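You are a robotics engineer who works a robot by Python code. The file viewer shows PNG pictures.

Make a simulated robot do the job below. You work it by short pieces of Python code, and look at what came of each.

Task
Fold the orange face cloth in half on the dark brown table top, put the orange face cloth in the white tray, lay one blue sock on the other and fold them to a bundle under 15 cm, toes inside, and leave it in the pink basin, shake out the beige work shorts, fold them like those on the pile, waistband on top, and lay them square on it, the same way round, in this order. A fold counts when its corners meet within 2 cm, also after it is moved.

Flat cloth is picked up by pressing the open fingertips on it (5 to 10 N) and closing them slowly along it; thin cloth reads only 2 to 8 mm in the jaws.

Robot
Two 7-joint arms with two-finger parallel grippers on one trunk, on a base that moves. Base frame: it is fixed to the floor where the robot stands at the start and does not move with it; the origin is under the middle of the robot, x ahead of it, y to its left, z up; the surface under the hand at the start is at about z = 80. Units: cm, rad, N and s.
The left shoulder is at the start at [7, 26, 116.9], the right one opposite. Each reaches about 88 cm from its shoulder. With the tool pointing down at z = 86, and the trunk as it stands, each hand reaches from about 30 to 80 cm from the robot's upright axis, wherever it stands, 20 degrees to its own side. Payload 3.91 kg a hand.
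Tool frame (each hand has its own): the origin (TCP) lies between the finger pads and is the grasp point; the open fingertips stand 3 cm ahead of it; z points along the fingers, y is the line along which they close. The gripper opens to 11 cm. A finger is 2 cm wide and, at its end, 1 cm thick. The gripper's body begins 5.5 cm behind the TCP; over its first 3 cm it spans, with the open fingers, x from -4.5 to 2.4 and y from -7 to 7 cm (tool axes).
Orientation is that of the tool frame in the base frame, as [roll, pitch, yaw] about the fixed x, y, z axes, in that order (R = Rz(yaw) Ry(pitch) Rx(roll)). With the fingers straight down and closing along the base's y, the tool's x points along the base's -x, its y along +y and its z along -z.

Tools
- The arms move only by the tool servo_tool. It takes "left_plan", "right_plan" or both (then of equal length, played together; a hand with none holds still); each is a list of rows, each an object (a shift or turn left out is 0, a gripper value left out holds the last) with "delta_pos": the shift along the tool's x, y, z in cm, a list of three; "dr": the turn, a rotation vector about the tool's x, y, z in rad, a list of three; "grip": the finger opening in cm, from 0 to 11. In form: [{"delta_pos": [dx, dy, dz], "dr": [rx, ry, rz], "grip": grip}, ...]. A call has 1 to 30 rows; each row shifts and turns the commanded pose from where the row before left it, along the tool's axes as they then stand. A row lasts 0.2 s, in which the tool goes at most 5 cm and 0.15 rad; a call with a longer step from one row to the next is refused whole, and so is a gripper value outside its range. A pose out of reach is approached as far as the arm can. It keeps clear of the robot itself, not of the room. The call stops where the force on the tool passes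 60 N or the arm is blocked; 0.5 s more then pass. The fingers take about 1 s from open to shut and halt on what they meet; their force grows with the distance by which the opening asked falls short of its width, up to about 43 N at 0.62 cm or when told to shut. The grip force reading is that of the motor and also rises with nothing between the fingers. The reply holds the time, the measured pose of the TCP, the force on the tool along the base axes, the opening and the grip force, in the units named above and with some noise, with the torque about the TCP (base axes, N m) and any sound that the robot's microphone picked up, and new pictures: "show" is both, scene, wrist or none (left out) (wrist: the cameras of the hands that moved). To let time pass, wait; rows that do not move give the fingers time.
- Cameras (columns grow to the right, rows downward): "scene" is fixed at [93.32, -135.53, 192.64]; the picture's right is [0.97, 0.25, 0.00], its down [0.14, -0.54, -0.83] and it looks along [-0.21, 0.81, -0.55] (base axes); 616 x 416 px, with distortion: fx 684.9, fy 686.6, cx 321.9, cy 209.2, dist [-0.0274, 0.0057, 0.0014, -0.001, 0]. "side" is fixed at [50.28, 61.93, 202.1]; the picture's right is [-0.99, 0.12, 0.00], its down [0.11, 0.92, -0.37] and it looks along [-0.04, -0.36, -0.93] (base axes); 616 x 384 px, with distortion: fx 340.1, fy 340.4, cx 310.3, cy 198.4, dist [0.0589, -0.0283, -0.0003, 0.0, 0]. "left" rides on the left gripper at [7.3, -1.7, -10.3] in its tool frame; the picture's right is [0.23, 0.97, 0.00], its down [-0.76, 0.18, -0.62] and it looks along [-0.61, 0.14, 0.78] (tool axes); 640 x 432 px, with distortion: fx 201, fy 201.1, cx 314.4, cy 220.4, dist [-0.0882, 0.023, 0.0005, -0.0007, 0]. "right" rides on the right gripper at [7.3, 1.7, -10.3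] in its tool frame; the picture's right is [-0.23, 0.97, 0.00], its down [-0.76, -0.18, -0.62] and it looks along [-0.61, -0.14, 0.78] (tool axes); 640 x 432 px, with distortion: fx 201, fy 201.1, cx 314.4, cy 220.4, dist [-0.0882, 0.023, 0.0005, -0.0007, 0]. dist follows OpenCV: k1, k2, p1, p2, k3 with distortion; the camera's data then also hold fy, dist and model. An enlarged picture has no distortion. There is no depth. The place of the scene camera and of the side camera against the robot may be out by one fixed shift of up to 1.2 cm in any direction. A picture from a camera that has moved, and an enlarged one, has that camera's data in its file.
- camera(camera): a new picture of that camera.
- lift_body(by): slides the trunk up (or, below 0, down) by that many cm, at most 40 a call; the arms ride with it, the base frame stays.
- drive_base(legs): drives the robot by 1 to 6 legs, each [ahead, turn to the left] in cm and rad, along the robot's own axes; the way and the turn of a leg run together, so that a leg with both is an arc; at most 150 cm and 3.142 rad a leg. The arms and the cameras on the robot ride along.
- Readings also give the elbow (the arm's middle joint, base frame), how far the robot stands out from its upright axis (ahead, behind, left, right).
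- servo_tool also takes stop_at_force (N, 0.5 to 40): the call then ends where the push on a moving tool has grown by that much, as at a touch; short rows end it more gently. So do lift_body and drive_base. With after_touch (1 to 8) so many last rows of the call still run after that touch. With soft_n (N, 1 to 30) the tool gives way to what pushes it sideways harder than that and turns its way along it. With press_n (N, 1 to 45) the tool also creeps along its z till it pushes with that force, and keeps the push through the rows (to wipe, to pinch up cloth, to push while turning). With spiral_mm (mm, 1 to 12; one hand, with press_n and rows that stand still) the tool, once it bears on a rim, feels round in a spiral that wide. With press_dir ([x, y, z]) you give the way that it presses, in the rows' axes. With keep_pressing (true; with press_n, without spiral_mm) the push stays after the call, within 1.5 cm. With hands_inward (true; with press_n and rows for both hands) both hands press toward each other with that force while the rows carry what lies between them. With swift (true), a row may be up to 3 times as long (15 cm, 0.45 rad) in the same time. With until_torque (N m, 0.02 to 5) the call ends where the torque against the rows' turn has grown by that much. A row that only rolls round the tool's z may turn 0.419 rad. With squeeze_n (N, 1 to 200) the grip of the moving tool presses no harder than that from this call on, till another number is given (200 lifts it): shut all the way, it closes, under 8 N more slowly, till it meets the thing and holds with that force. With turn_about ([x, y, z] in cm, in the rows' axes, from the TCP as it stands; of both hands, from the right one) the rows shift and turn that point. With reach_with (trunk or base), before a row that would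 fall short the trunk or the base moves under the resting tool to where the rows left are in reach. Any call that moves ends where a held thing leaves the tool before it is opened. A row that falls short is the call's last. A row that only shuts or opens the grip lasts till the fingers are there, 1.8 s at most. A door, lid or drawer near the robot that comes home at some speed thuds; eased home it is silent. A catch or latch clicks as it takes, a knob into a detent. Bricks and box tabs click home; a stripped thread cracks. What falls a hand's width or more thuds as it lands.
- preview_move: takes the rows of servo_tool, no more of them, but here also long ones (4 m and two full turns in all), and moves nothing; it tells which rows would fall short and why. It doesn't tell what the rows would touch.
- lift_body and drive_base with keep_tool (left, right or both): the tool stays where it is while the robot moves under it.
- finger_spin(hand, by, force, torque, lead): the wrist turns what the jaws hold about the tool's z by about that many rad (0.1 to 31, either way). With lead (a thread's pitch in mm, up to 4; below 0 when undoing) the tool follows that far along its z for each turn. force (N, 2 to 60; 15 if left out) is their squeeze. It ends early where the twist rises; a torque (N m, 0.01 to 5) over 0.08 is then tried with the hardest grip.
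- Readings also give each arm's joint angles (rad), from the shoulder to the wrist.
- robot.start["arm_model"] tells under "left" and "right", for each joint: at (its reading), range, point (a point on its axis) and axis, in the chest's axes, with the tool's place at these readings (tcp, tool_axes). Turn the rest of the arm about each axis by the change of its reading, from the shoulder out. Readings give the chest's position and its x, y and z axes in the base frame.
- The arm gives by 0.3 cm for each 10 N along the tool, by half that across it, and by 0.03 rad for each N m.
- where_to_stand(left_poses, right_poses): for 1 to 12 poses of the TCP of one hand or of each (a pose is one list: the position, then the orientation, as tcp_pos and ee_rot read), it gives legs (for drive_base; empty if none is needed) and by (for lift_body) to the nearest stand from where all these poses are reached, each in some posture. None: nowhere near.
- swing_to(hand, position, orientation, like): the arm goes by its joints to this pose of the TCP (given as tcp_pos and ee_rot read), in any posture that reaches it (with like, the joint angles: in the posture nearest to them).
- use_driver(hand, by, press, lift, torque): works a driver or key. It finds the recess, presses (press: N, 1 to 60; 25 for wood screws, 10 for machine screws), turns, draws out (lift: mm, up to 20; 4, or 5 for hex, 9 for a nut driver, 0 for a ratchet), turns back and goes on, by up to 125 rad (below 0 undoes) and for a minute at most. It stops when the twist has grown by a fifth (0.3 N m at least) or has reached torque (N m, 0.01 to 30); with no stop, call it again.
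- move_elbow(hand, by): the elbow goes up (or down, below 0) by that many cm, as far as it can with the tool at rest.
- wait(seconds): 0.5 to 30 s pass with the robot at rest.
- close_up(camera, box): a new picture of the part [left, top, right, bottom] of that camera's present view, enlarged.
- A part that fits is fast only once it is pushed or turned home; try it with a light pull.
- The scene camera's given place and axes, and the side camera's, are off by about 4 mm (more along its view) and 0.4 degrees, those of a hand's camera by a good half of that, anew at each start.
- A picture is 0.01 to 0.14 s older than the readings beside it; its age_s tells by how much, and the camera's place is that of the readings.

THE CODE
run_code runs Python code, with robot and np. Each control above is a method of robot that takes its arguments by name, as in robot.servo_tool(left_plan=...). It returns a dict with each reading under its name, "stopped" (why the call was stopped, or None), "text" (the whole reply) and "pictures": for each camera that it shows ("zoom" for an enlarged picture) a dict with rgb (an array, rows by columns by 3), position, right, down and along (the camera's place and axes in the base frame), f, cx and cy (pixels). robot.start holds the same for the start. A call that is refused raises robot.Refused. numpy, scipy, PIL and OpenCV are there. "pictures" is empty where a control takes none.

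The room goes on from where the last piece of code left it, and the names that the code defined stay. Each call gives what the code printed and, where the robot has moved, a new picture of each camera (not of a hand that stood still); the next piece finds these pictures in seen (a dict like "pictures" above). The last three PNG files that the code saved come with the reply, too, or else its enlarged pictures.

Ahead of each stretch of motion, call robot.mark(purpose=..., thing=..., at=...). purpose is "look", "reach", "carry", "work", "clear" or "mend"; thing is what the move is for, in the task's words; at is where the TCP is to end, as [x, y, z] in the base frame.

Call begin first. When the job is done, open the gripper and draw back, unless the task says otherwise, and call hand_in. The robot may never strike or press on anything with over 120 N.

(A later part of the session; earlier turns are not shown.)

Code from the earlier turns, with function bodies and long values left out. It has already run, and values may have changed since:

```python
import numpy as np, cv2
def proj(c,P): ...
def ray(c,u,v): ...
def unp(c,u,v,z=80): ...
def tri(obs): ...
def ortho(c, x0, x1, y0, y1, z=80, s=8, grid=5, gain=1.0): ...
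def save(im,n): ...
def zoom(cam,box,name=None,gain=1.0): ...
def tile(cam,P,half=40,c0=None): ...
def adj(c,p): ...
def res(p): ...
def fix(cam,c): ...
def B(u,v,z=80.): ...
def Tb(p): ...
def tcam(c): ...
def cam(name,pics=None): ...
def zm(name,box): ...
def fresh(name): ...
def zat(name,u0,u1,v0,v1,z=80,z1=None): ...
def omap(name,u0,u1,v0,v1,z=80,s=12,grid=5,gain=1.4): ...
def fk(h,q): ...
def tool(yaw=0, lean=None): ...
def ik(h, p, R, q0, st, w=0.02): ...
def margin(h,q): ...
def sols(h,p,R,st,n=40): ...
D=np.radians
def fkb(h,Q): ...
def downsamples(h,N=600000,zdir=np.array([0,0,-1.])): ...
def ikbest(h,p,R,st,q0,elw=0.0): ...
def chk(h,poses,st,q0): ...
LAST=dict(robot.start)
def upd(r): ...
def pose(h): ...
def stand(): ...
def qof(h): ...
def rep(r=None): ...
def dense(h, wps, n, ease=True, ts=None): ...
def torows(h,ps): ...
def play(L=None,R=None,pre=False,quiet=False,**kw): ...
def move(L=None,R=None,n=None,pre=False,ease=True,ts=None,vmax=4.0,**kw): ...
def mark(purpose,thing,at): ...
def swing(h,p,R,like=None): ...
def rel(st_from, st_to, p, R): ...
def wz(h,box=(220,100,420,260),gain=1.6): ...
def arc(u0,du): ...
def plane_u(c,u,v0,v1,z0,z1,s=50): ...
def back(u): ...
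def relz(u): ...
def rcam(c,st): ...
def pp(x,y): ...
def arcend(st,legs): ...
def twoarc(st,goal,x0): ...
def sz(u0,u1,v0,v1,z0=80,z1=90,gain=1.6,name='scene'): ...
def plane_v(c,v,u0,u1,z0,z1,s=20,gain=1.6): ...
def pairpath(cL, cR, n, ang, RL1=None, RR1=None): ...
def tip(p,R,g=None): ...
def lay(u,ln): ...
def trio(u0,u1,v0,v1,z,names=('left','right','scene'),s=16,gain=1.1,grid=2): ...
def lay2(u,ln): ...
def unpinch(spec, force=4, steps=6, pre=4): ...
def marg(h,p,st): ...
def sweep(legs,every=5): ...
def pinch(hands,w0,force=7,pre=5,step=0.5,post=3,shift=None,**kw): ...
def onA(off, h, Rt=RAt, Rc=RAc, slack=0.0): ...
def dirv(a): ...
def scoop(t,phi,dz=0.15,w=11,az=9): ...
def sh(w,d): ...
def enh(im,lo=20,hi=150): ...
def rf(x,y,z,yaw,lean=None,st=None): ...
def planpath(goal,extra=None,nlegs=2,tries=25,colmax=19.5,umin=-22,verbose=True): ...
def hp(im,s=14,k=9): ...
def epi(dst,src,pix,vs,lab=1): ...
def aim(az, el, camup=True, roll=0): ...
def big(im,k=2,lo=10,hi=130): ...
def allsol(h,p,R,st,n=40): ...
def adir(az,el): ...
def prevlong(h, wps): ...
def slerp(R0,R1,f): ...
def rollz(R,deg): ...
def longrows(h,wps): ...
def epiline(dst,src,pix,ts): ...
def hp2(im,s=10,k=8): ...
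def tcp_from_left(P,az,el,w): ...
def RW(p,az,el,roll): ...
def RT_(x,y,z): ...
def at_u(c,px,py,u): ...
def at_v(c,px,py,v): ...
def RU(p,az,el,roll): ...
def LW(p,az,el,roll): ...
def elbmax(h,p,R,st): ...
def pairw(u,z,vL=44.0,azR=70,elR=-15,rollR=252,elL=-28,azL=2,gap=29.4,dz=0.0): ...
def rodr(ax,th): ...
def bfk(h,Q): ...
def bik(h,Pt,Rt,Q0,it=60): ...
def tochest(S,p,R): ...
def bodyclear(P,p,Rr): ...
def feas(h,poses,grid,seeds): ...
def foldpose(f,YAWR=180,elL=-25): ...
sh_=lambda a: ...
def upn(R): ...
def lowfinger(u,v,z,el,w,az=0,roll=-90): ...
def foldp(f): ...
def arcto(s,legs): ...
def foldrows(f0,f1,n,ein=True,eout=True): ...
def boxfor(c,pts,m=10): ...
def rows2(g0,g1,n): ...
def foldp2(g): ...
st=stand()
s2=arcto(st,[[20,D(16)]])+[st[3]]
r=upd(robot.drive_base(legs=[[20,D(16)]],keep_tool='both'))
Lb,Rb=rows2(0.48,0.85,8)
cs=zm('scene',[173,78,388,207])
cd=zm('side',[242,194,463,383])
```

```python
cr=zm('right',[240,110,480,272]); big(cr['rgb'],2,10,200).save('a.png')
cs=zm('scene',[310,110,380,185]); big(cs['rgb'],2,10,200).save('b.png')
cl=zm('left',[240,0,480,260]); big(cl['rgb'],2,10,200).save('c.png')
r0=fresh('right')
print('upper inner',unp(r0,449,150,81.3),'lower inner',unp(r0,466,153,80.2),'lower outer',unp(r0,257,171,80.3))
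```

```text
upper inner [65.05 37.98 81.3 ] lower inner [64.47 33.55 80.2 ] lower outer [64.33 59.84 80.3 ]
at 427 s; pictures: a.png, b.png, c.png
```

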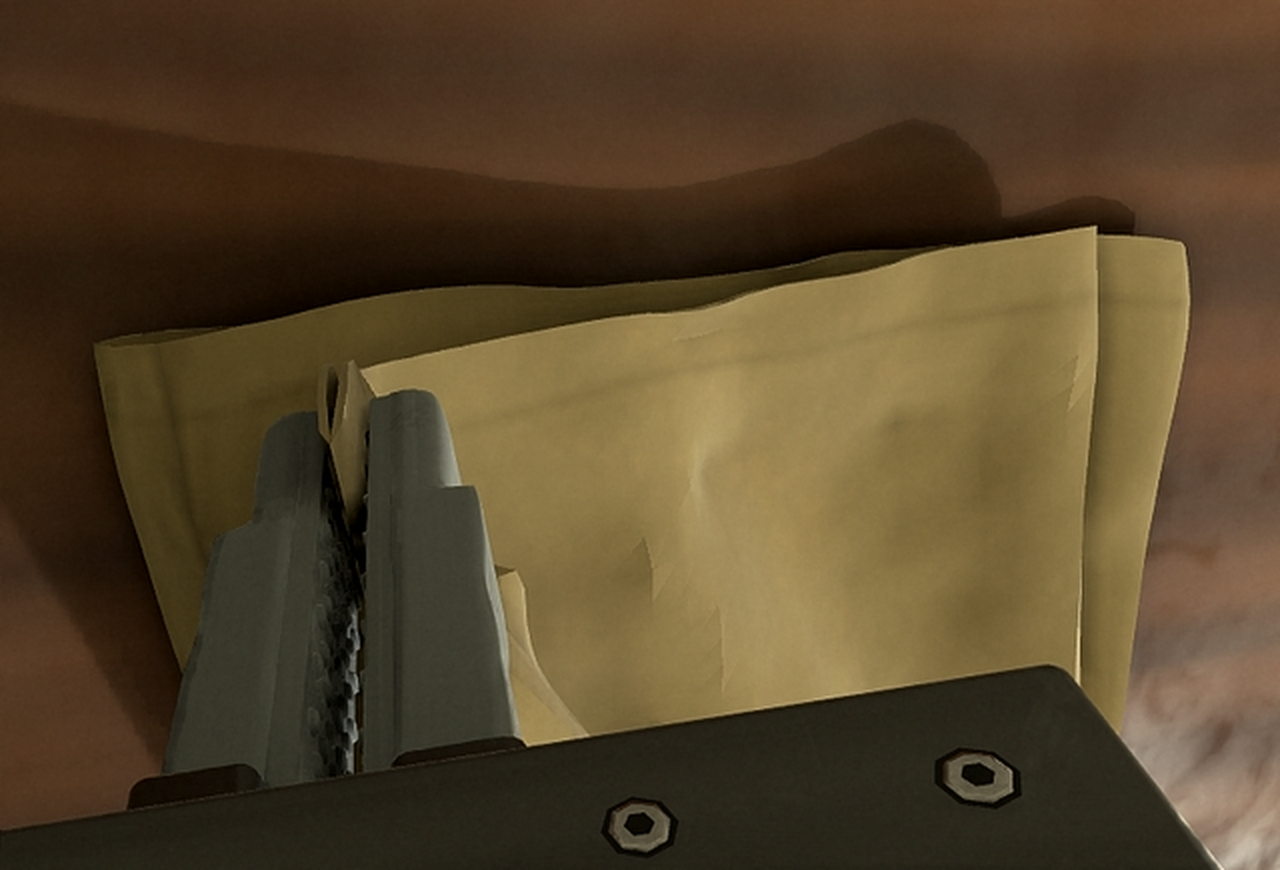

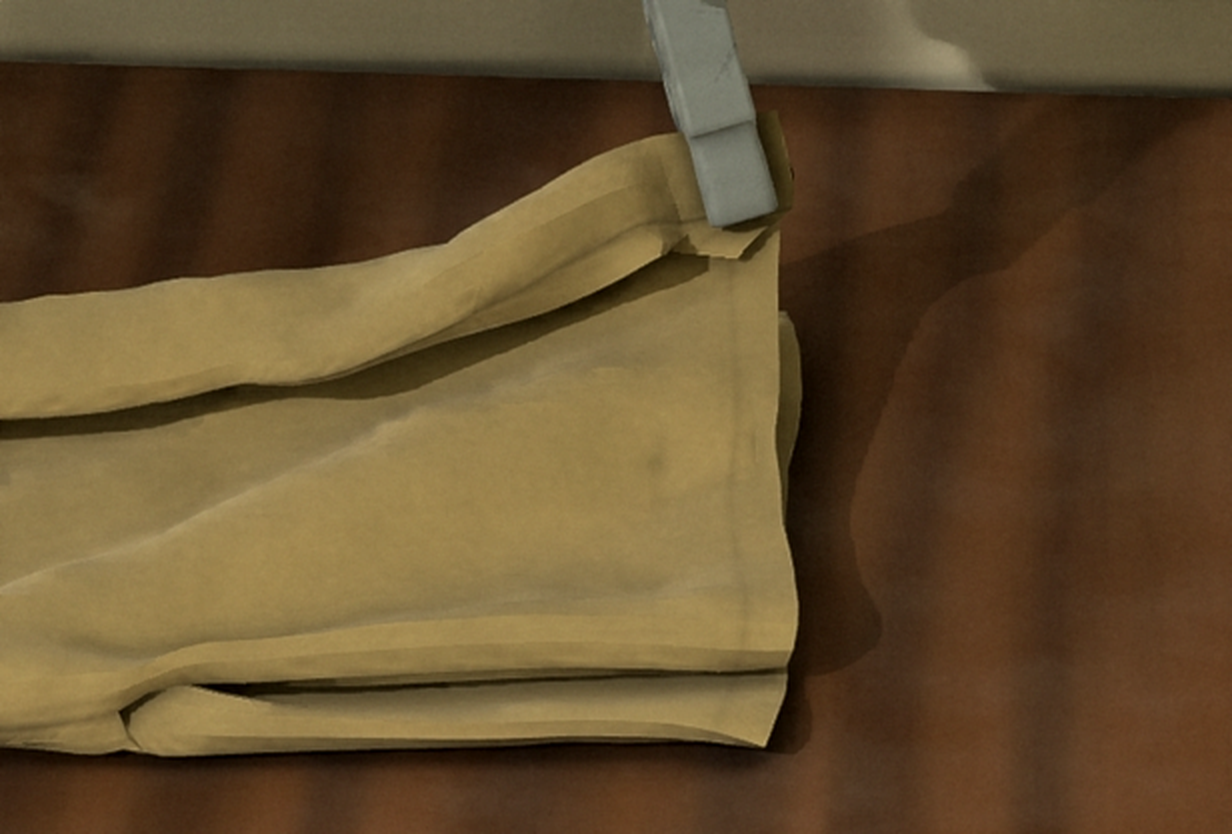

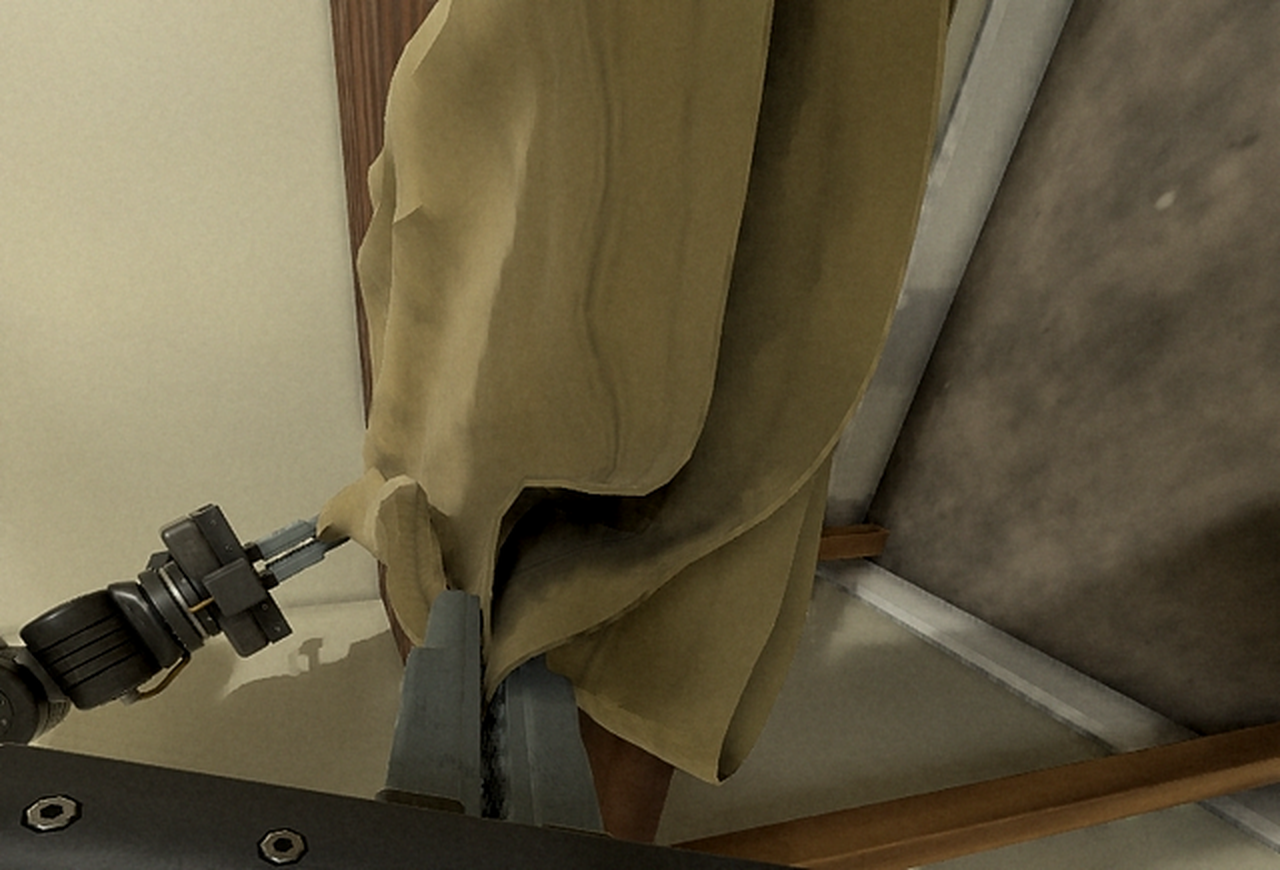

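```python
lm=foldp2(0.93)[0]; le=foldp2(1.0)[0]
Rw=[tip(np.array([63.6,52.6,85.0]),tool(D(191),(0.29,-0.36))),tip(np.array([63.5,51.9,83.3]),tool(D(192),(0.25,-0.45)))]
r=move(L=[lm,le],R=Rw,n=8,pre=True)
if 'every row' in r['text']:
    mark('work','beige work shorts',Rw[-1][0])
    move(L=[lm,le],R=Rw,n=8)
    cr=zm('right',[220,90,520,292]); big(cr['rgb'],2,10,200).save('a.png')
    cs=zm('scene',[190,100,388,207]); big(cs['rgb'],2,10,200).save('b.png')
    cd=zm('side',[350,220,450,310]); big(cd['rgb'],2,10,200).save('c.png')
```

```text
every row is in reach
{'left_plan': (np.float64(0.39), np.float64(0.035), 8), 'right_plan': (np.float64(1.11), np.float64(0.034), 8)}
left joints allow a turn about the tool's z of: [5.411, -1.92] | right joints allow a turn about the tool's z of: [2.967, -3.316]
L [18.84 44.93 83.62] z [ 0.97  0.   -0.24] yaw 90 open 0.31 gf 43.0 F [-0.3  -1.06  0.8 ] q [-0.26  0.1  -0.54  1.47 -0.7   0.    1.29] el [-22.51  31.38 101.5 ]
R [62.8  53.23 85.92] z [ 0.24 -0.43 -0.87] yaw -171 open 0.45 gf 8.6 F [ 0.21  0.06 -0.5 ] q [ 1.22  0.55 -2.16  1.03 -1.26 -0.    0.1 ] el [ 57.01  48.03 125.7 ]
stand 4.2 23.4 73.9 z 138.7 t 429.4
at 429 s; pictures: scene, right, left, side, a.png, b.png, c.png
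```

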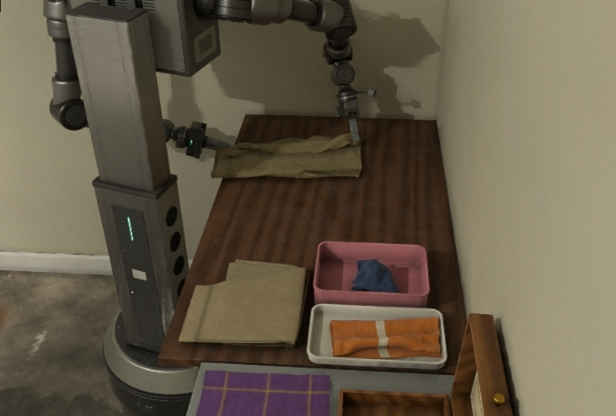

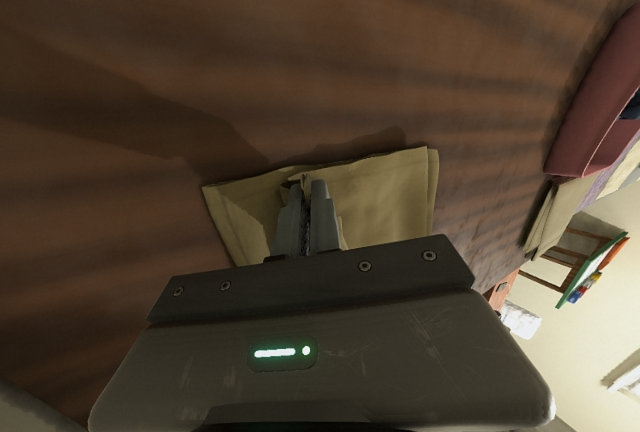

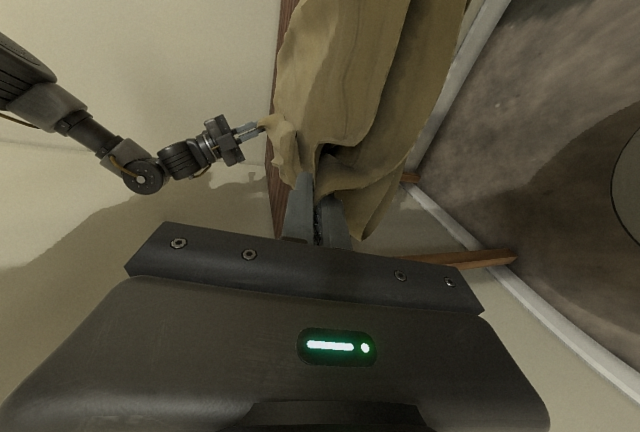

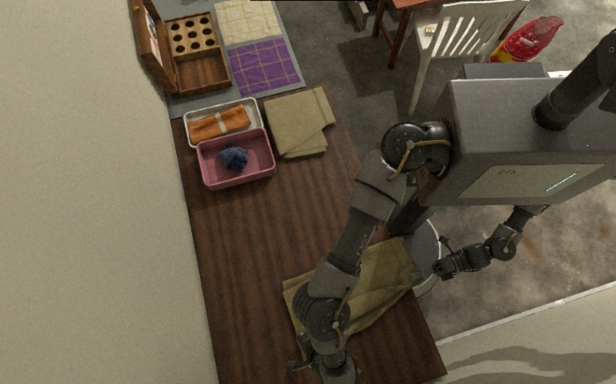

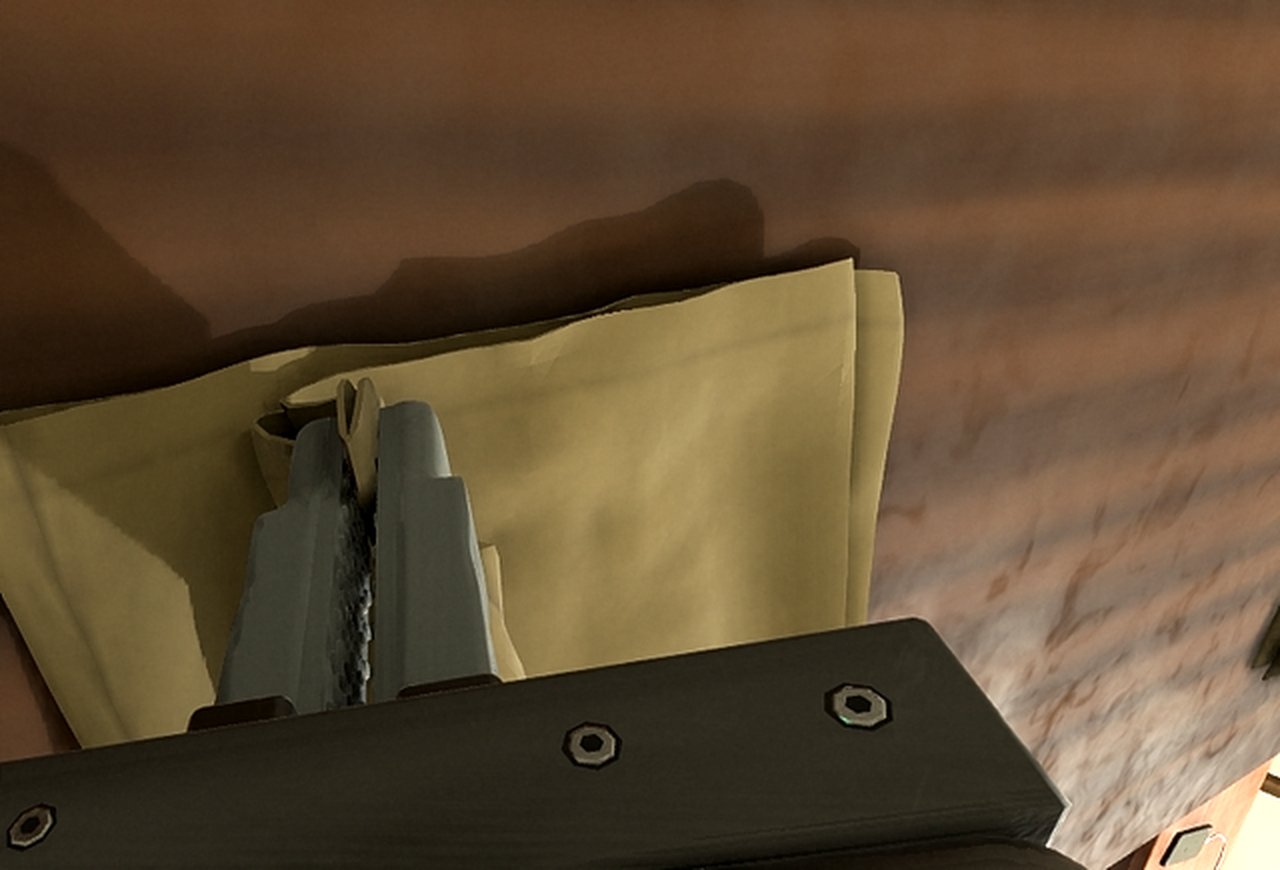

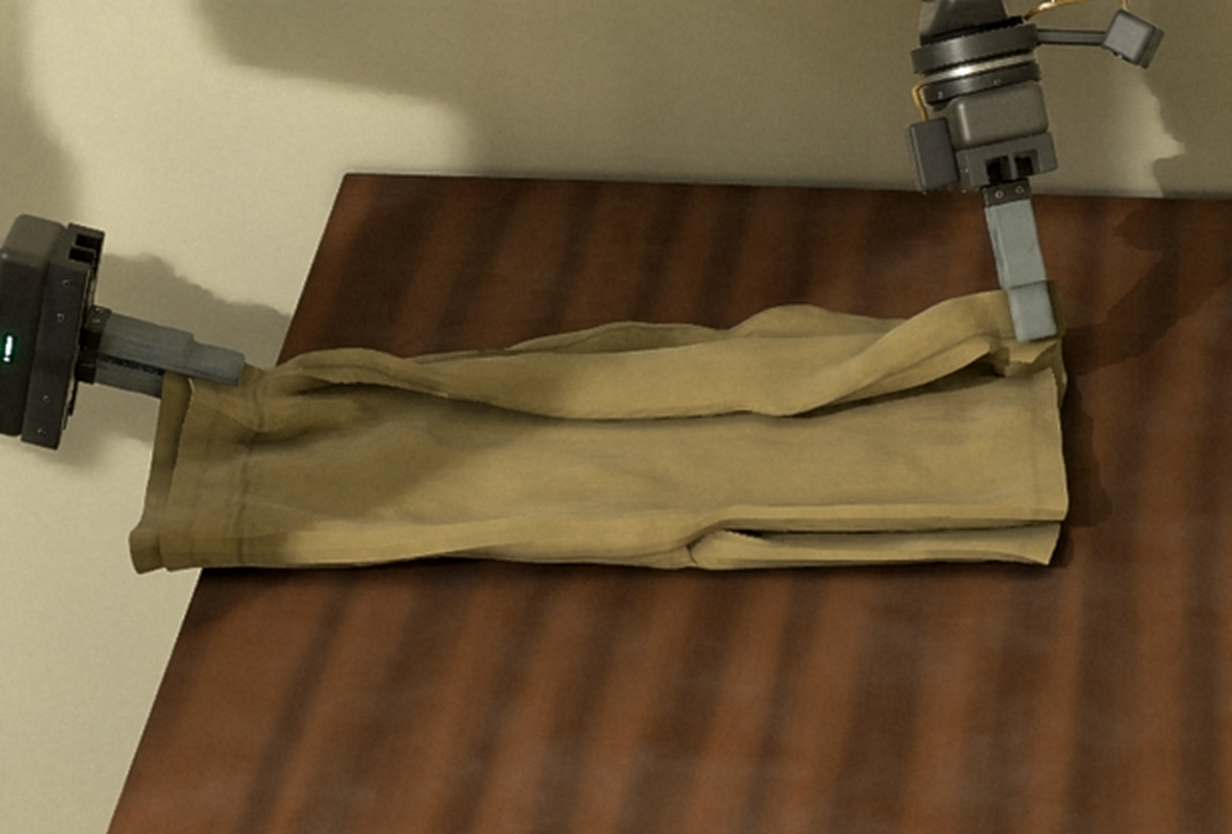

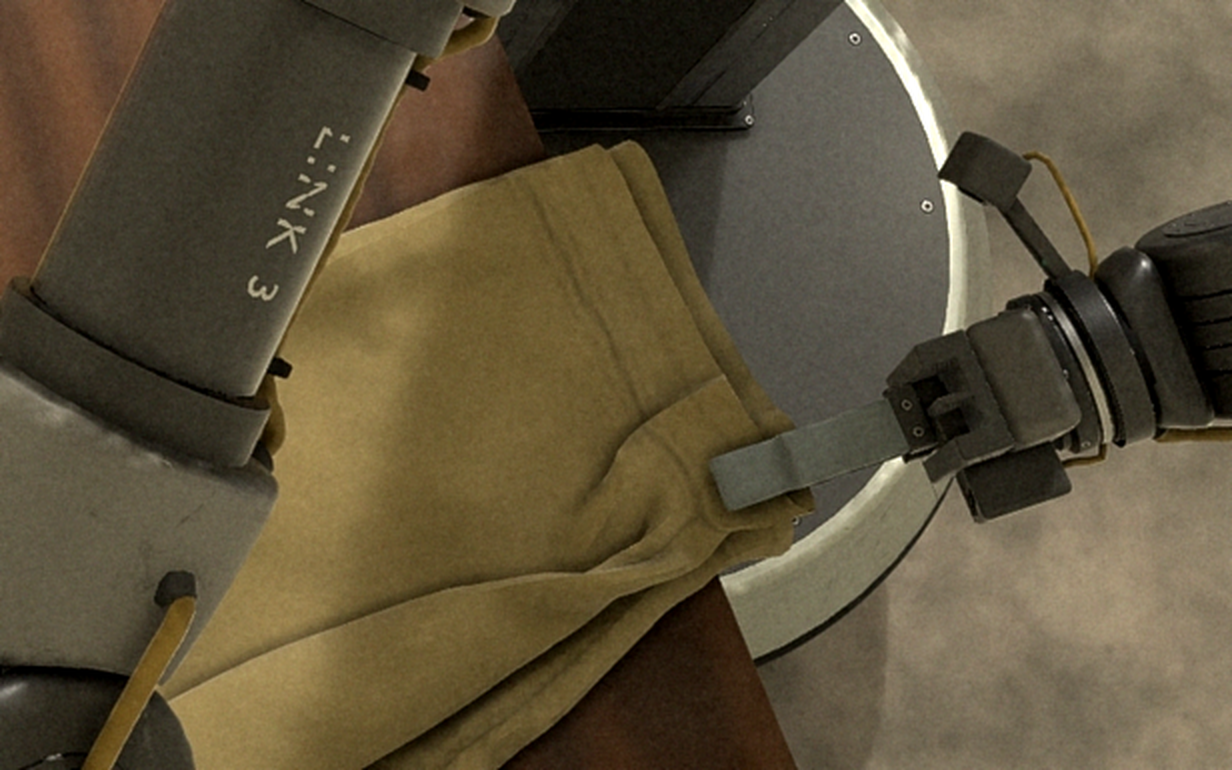

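```python
def foldp3(g):
    th=np.pi/2*g; e=2/1.5
    cx=abs(np.sin(th))**e; sy=abs(np.cos(th))**e
    f=0.53+0.47*g
    el=np.interp(f,[0,0.3,0.7,1],[-6,-18,-18,-14])
    Rl=rollz(aim(0,el,True),-90-180*np.interp(g,[0,0.47,1],[0.68,0.83,1]))
    tl=np.array([np.interp(g,[0,1],[21.7,21.8]),33.5+11.5*cx,82.9+11.3*sy])
    du=np.interp(g,[0,0.4,1],[0.40,0.40,0.25]); dv=np.interp(g,[0,0.4,0.7,1],[-0.15,-0.2,-0.32,-0.45])
    Rr=tool(D(188+4*g),(du,dv))
    tr=np.array([np.interp(g,[0,1],[63.8,63.5]),32.0+19.9*cx,83.3+19.2*sy])
    return tip(tl,Rl),tip(tr,Rr)
def rowsf(fn,g0,g1,n):
    x=np.arange(1,n+1)/n
    s=0.5*(x-np.sin(2*np.pi*x)/(2*np.pi))+0.5*x
    ff=np.linspace(g0,g1,200); P=np.array([fn(f)[1][0] for f in ff]); d=np.r_[0,np.cumsum(np.linalg.norm(np.diff(P,axis=0),axis=1)+0.02)]
    fr=np.interp(s,d/d[-1],ff)
    return [fn(f)[0] for f in fr],[fn(f)[1] for f in fr]
for g in np.linspace(0,1,6):
    l,r=foldp3(g); tl=l[0]+3*l[1][:,2]; tr=r[0]+3*r[1][:,2]
    print(round(g,1),tl,tr,'dist %.1f'%np.linalg.norm(tl-tr),'rad %.1f'%np.linalg.norm((tr-[64,33.7,81])[1:]))
Lb,Rb=rowsf(foldp3,1,0,12)
r=play(Lb,Rb,pre=True)
```

```text
0.0 [21.7 33.5 94.2] [ 63.8  32.  102.5] dist 42.9 rad 21.6
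0.2 [21.72 35.9  93.47] [ 63.74  36.16 101.26] dist 42.7 rad 20.4
0.4 [21.74 39.16 91.42] [63.68 41.8  97.77] dist 42.5 rad 18.6
0.6 [21.76 42.17 88.46] [63.62 47.   92.75] dist 42.4 rad 17.8
0.8 [21.78 44.26 85.26] [63.56 50.61 87.31] dist 42.3 rad 18.1
1.0 [21.8 45.  82.9] [63.5 51.9 83.3] dist 42.3 rad 18.3
right hand would fall short: row 12 (row 12: joint 3, 5 at its end (1 is at the shoulder); short by 1.2 cm and 0.017 rad; another posture of the arm reaches the last pose; with reach_with the robot looks for a place from which the rows are in reach)
{'left_plan': (np.float64(2.15), np.float64(0.102), 12), 'right_plan': (np.float64(3.74), np.float64(0.049), 12)}
at 429 s; pictures: scene, side
```

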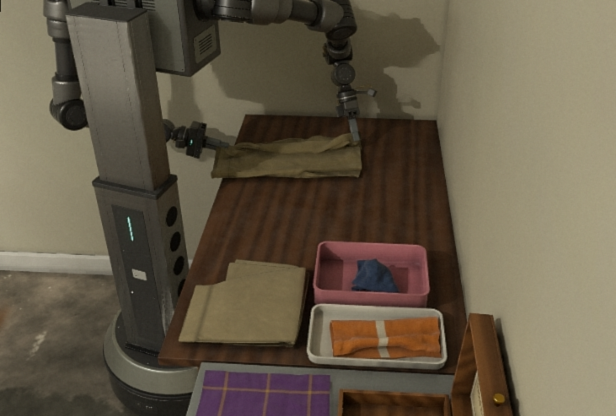

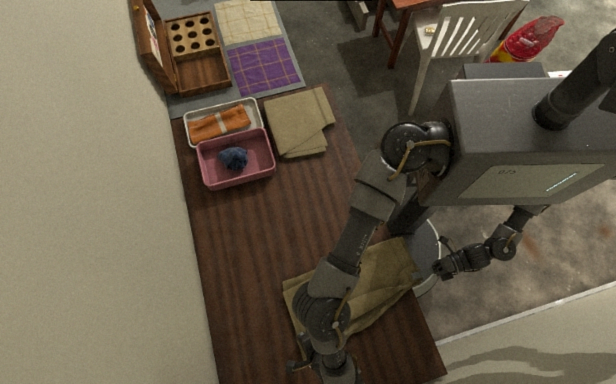

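```python
print(stand(),pose('left')[0],pose('right')[0],LAST['time_s'])
def mk3(du0,dv0):
    def fn(g):
        th=np.pi/2*g; e=2/1.5
        cx=abs(np.sin(th))**e; sy=abs(np.cos(th))**e
        f=0.53+0.47*g
        el=np.interp(f,[0,0.3,0.7,1],[-6,-18,-18,-14])
        Rl=rollz(aim(0,el,True),-90-180*np.interp(g,[0,0.47,1],[0.68,0.83,1]))
        tl=np.array([np.interp(g,[0,1],[21.7,21.8]),33.5+11.5*cx,82.9+11.3*sy])
        du=np.interp(g,[0,0.4,1],[du0,0.33,0.25]); dv=np.interp(g,[0,0.4,0.7,1],[dv0,-0.25,-0.35,-0.45])
        Rr=tool(D(188+4*g),(du,dv))
        tr=np.array([np.interp(g,[0,1],[63.8,63.5]),32.0+19.9*cx,83.3+19.2*sy])
        return tip(tl,Rl),tip(tr,Rr)
    return fn
for du0,dv0 in [(0.25,-0.15),(0.25,-0.3),(0.35,-0.3)]:
    fn=mk3(du0,dv0); Lb,Rb=rowsf(fn,1,0,12); print(du0,dv0); r=play(Lb,Rb,pre=True)
```

```text
(np.float64(4.176568320195307), np.float64(23.350177238443845), np.float64(1.288995099288601), 138.7) [18.84 44.93 83.62] [62.8  53.23 85.92] 429.4
0.25 -0.15
right hand would fall short: row 12 (row 12: joint 3, 5 at its end (1 is at the shoulder); short by 0.6 cm and 0.017 rad; another posture of the arm reaches the last pose; with reach_with the robot looks for a place from which the rows are in reach)
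{'left_plan': (np.float64(2.16), np.float64(0.103), 12), 'right_plan': (np.float64(3.75), np.float64(0.038), 12)}
0.25 -0.3
every row is in reach
{'left_plan': (np.float64(2.14), np.float64(0.102), 12), 'right_plan': (np.float64(3.7), np.float64(0.038), 12)}
0.35 -0.3
right hand would fall short: row 12 (row 12: joint 3, 5 at its end (1 is at the shoulder); short by 0.4 cm and 0.0 rad; another posture of the arm reaches the last pose; with reach_with the robot looks for a place from which the rows are in reach)
{'left_plan': (np.float64(2.14), np.float64(0.102), 12), 'right_plan': (np.float64(3.7), np.float64(0.038), 12)}
at 429 s; pictures: scene, side
```

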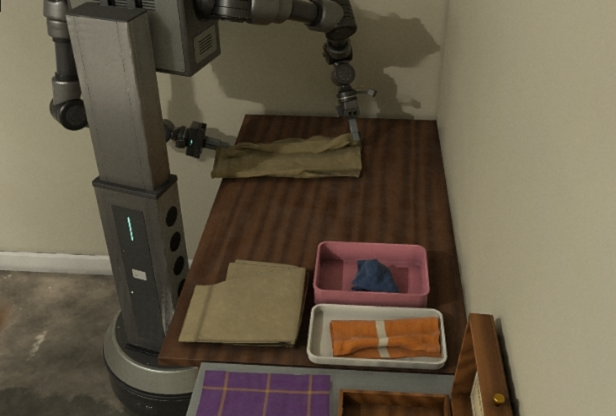

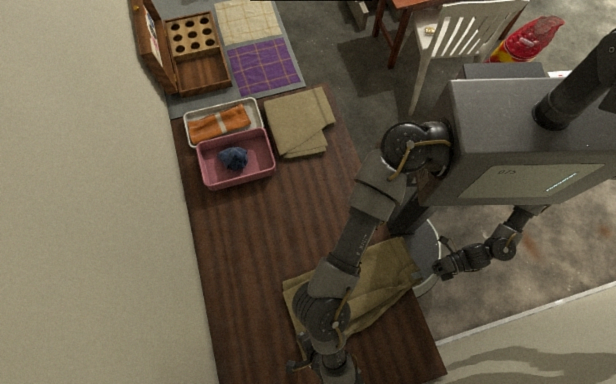

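```python
foldp3=mk3(0.25,-0.3)
Lb,Rb=rowsf(foldp3,1,0,12)
# a little rounder on the way up, so the leg is peeled off and not pushed
Rb=[(p+np.array([0,0,1.8*np.sin(np.pi*(i+1)/12)]),R_,g) for i,(p,R_,g) in enumerate(Rb)]
r=play(Lb,Rb,pre=True)
if 'every row' in r['text']:
    mark('mend','beige work shorts',Rb[-1][0])
    play(Lb,Rb)
    cs=zm('scene',[173,78,388,207]); big(cs['rgb'],2,10,200).save('a.png')
    cd=zm('side',[242,194,463,383]); big(cd['rgb'],2,10,200).save('b.png')
    cr=zm('right',[200,120,420,270]); big(cr['rgb'],2,10,200).save('c.png')
```

```text
every row is in reach
{'left_plan': (np.float64(2.14), np.float64(0.102), 12), 'right_plan': (np.float64(3.74), np.float64(0.038), 12)}
left joints allow a turn about the tool's z of: [3.491, -2.793] | right joints allow a turn about the tool's z of: [2.443, -3.491]
L [18.89 33.52 95.15] z [ 0.95 -0.   -0.31] yaw 11 open 0.31 gf 43.1 F [ 0.62 -1.03  0.2 ] q [-0.52  0.18 -0.8   2.   -0.41 -0.37  0.31] el [-27.6   22.66 105.  ]
R [ 63.14  32.79 105.23] z [ 0.24 -0.29 -0.93] yaw -174 open 0.47 gf 8.4 F [-1.04 -0.11 -1.1 ] q [ 2.    1.29 -2.54  2.28 -1.46 -0.27  0.55] el [ 69.36  24.87 141.5 ]
stand 4.2 23.4 73.9 z 138.7 t 432.3
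at 433 s; pictures: scene, right, left, side, a.png, b.png, c.png
```

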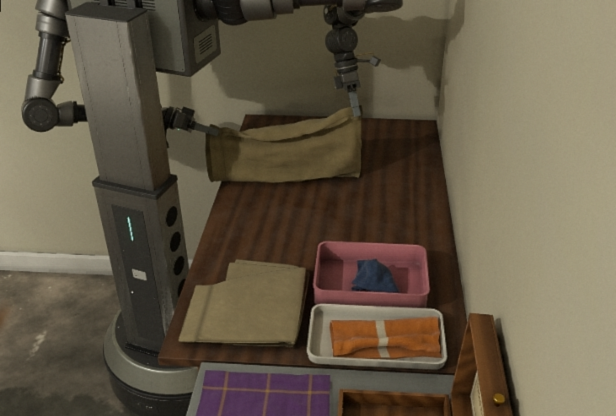

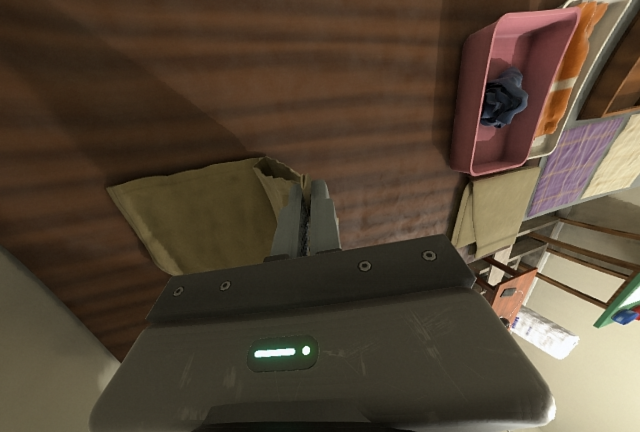

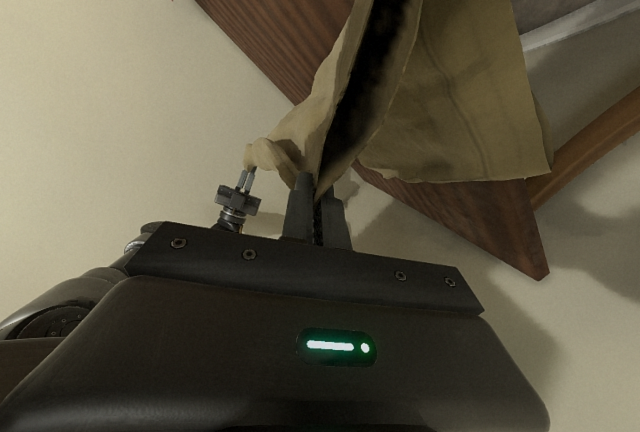

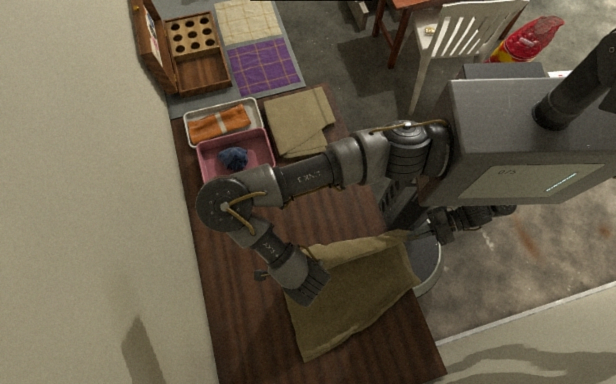

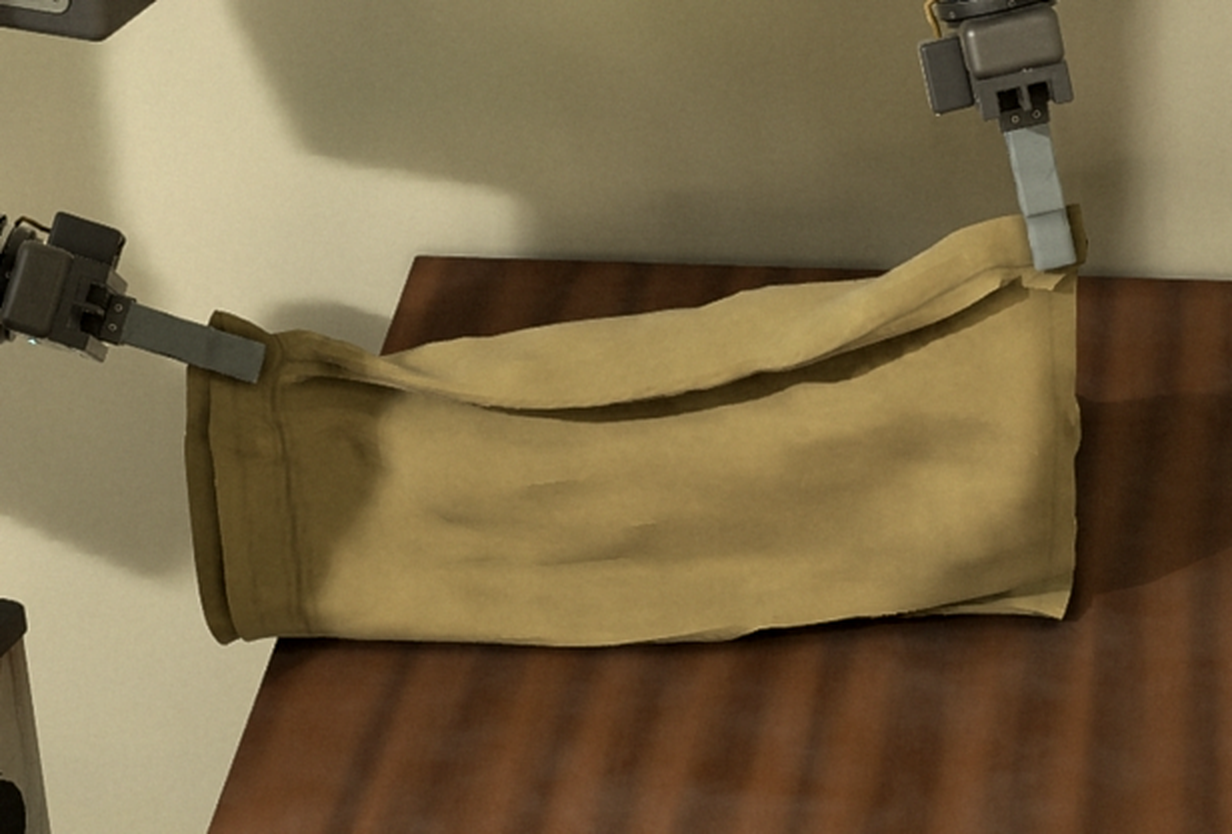

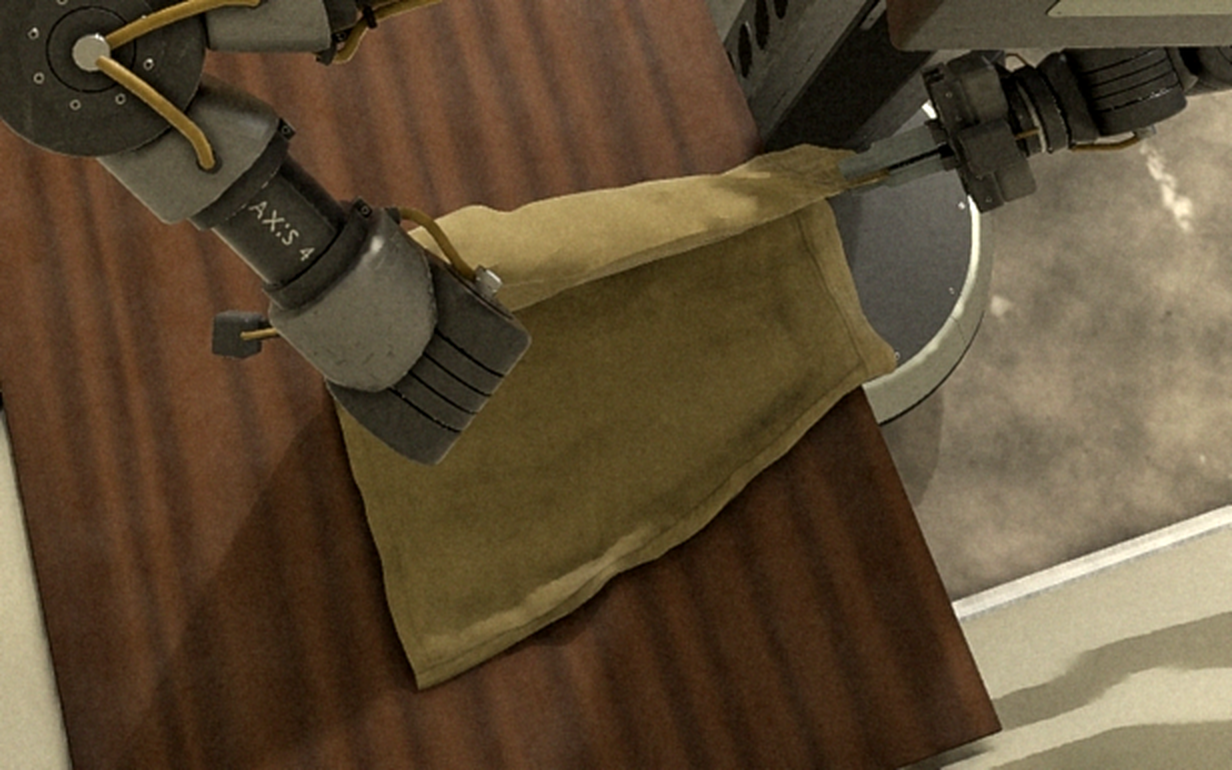

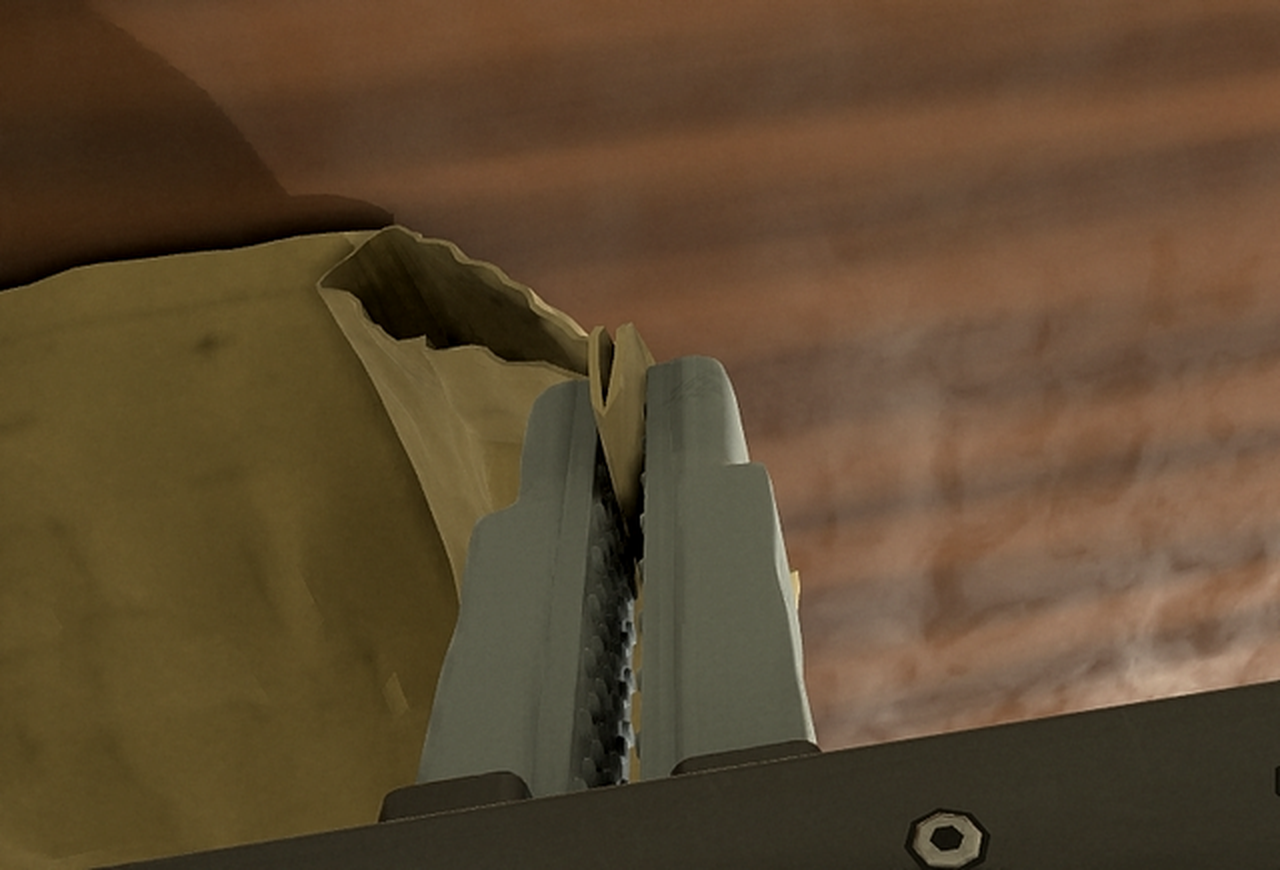

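```python
cs2=zm('scene',[335,150,375,185]); big(cs2['rgb'],2,10,200).save('a.png')
for px in [(320,285),(395,226),(430,340),(470,255)]:
    print(px,[at_u(cr,px[0],px[1],u_) for u_ in (64.0,64.6,65.2)])
```

```text
(320, 285) [array([64.  , 36.62, 85.78]), array([64.6 , 36.46, 90.6 ]), array([65.2 , 36.3 , 95.41])]
(395, 226) [array([64.  , 33.95, 72.71]), array([64.6 , 34.2 , 79.56]), array([65.2 , 34.46, 86.41])]
(430, 340) [array([64.  , 34.62, 95.87]), array([64.6 , 34.77, 99.11]), array([ 65.2 ,  34.92, 102.35])]
(470, 255) [array([64.  , 32.56, 84.62]), array([64.6 , 33.03, 89.61]), array([65.2 , 33.5 , 94.61])]
at 433 s; pictures: a.png
```

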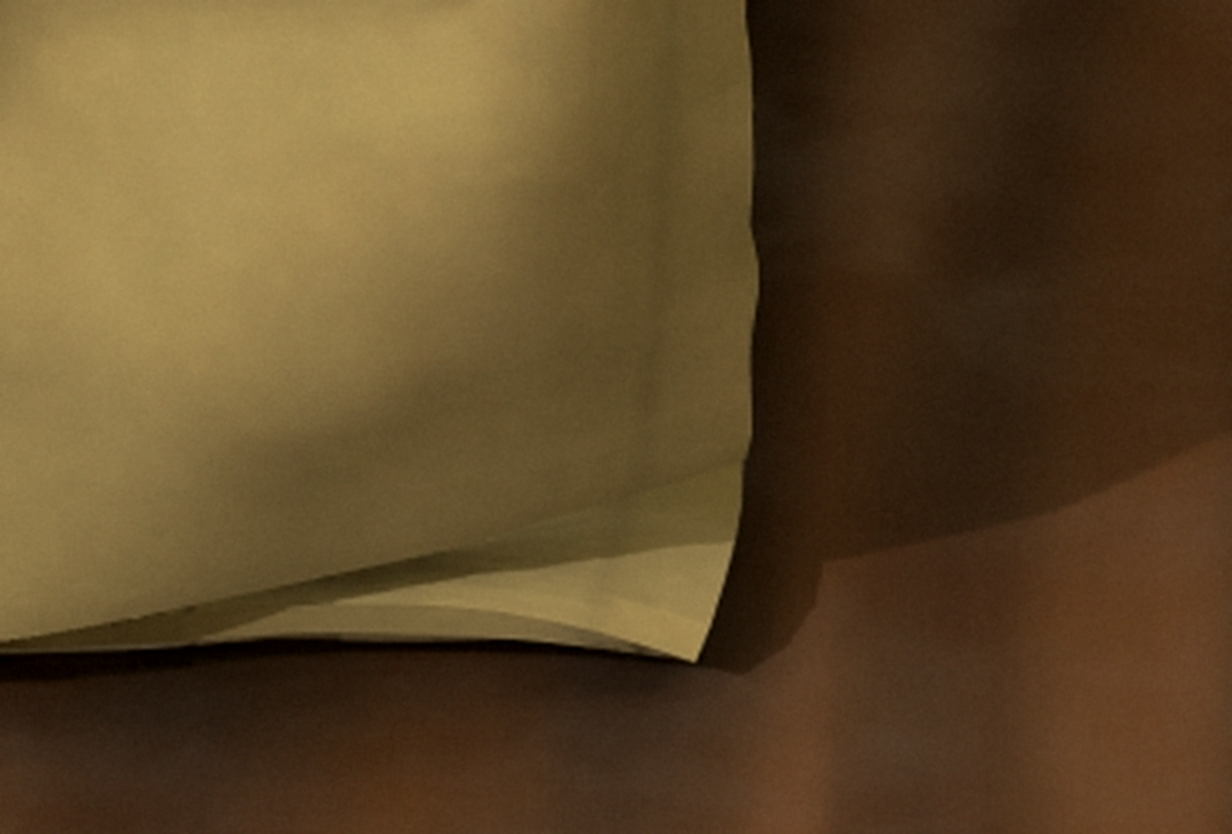

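```python
for px in [(320,285),(395,226),(355,255)]:
    print(px,tri([(cr,px[0]/2,px[1]/2),(cs2,745/2,460/2)]))
print('lower inner',unp(cs2,697/2,660/2,80.2), unp(cr,392/2,228/2,80.2))
Rr=pose('right')[1]
for tv,tz,du,dv in [(30,102.5,0.2,-0.3),(30,102.5,0.15,-0.4),(29.5,102.5,0.2,-0.45),(30,101.3,0.25,-0.4)]:
    print(tv,tz,du,dv); _=move(R=[tip(np.array([63.8,tv,tz]),tool(D(188),(du,dv)))],n=4,pre=True)
```

```text
(320, 285) (array([64.55, 36.69, 81.36]), [np.float64(1.0936707456758685), np.float64(1.0936707456758632)])
(395, 226) (array([65.26, 34.3 , 82.64]), [np.float64(0.3890998028078724), np.float64(0.389099802807867)])
(355, 255) (array([64.92, 35.54, 81.96]), [np.float64(0.7246422442834155), np.float64(0.7246422442834203)])
lower inner [65.12 33.19 80.2 ] [64.61 34.33 80.2 ]
30 102.5 0.2 -0.3
right hand would fall short: row 2, 3 (row 2: joint 3, 5 at its end (1 is at the shoulder); short by 0.5 cm and 0.017 rad; another posture of the arm reaches the last pose; with reach_with the robot looks for a place from which the rows are in reach)
{'right_plan': (np.float64(0.64), np.float64(0.015), 4)}
30 102.5 0.15 -0.4
right hand would fall short: row 3 (row 3: joint 3, 5 at its end (1 is at the shoulder); short by 0.6 cm and 0.035 rad; another posture of the arm reaches the last pose; with reach_with the robot looks for a place from which the rows are in reach)
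{'right_plan': (np.float64(0.55), np.float64(0.045), 4)}
29.5 102.5 0.2 -0.45
right hand would fall short: row 3 (row 3: joint 3, 5 at its end (1 is at the shoulder); short by 0.8 cm and 0.052 rad; another posture of the arm reaches the last pose; with reach_with the robot looks for a place from which the rows are in reach)
{'right_plan': (np.float64(0.67), np.float64(0.052), 4)}
30 101.3 0.25 -0.4
every row is in reach
{'right_plan': (np.float64(0.69), np.float64(0.033), 4)}
at 433 s; pictures: scene, side
```

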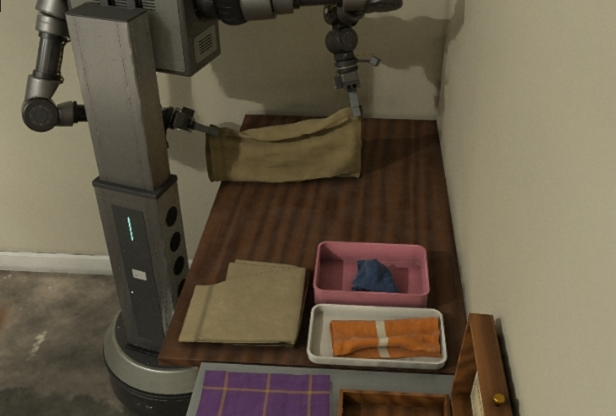

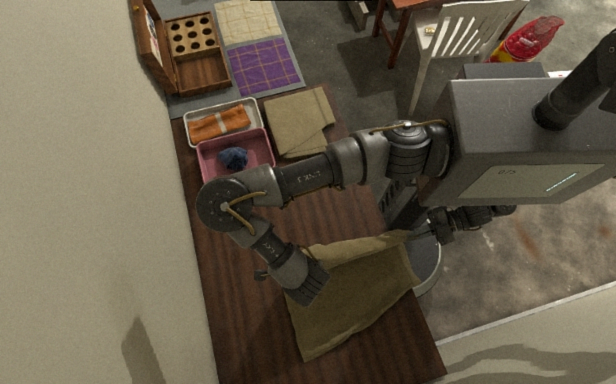

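```python
def foldp4(g):
    th=np.pi/2*g; e=2/1.55
    cx=abs(np.sin(th))**e; sy=abs(np.cos(th))**e
    f=0.53+0.47*g
    el=np.interp(f,[0,0.3,0.7,1],[-6,-18,-18,-14])
    Rl=rollz(aim(0,el,True),-90-180*np.interp(g,[0,0.47,1],[0.68,0.85,1]))
    tl=np.array([np.interp(g,[0,1],[21.6,21.7]),33.0+12.0*cx,82.9+11.0*sy])
    du=np.interp(g,[0,0.4,1],[0.25,0.3,0.25]); dv=np.interp(g,[0,0.4,0.7,1],[-0.4,-0.35,-0.4,-0.45])
    Rr=tool(D(188+4*g),(du,dv))
    tr=np.array([np.interp(g,[0,1],[63.8,63.6]),30.4+21.6*cx,83.3+17.9*sy])
    return tip(tl,Rl),tip(tr,Rr)
l0,r0_=foldp4(0)
La=dense('left',[l0],3,True,None); Ra=dense('right',[r0_],3,True,None)
Lb,Rb=rowsf(foldp4,0,1,16)
for g in np.linspace(0,1,6):
    l,r=foldp4(g); tl=l[0]+3*l[1][:,2]; tr=r[0]+3*r[1][:,2]
    print(round(g,1),tl,tr,'dist %.1f'%np.linalg.norm(tl-tr),'rad %.1f'%np.linalg.norm((tr-[64,33.7,81])[1:]))
r=play(La+Lb,Ra+Rb,pre=True)
if 'every row' in r['text']:
    mark('work','beige work shorts',Rb[-1][0])
    play(La+Lb,Ra+Rb)
    cr=zm('right',[190,90,490,292]); big(cr['rgb'],2,10,200).save('a.png')
    cs=zm('scene',[190,100,388,207]); big(cs['rgb'],2,10,200).save('b.png')
    cd=zm('side',[350,220,450,310]); big(cd['rgb'],2,10,200).save('c.png')
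```

```text
0.0 [21.6 33.  93.9] [ 63.8  30.4 101.2] dist 42.9 rad 20.5
0.2 [21.62 35.64 93.21] [ 63.76  35.15 100.08] dist 42.7 rad 19.1
0.4 [21.64 39.05 91.27] [63.72 41.28 96.92] dist 42.5 rad 17.6
0.6 [21.66 42.13 88.44] [63.68 46.83 92.32] dist 42.5 rad 17.3
0.8 [21.68 44.25 85.32] [63.64 50.65 87.23] dist 42.5 rad 18.1
1.0 [21.7 45.  82.9] [63.6 52.  83.3] dist 42.5 rad 18.4
every row is in reach
{'left_plan': (np.float64(1.64), np.float64(0.085), 19), 'right_plan': (np.float64(2.82), np.float64(0.049), 19)}
left joints allow a turn about the tool's z of: [5.411, -1.92] | right joints allow a turn about the tool's z of: [2.967, -3.142]
L [18.74 45.13 83.63] z [ 0.97  0.   -0.25] yaw 90 open 0.31 gf 42.9 F [-0.3  -1.06  0.7 ] q [-0.25  0.11 -0.55  1.48 -0.69  0.    1.3 ] el [-22.69  31.51 101.4 ]
R [62.91 53.4  85.96] z [ 0.24 -0.42 -0.87] yaw -171 open 0.45 gf 8.7 F [ 0.02  0.1  -0.8 ] q [ 1.28  0.52 -2.31  1.07 -1.17  0.09  0.17] el [ 56.7   49.11 126.9 ]
stand 4.2 23.4 73.9 z 138.7 t 437.2
at 437 s; pictures: scene, right, left, side, a.png, b.png, c.png
```

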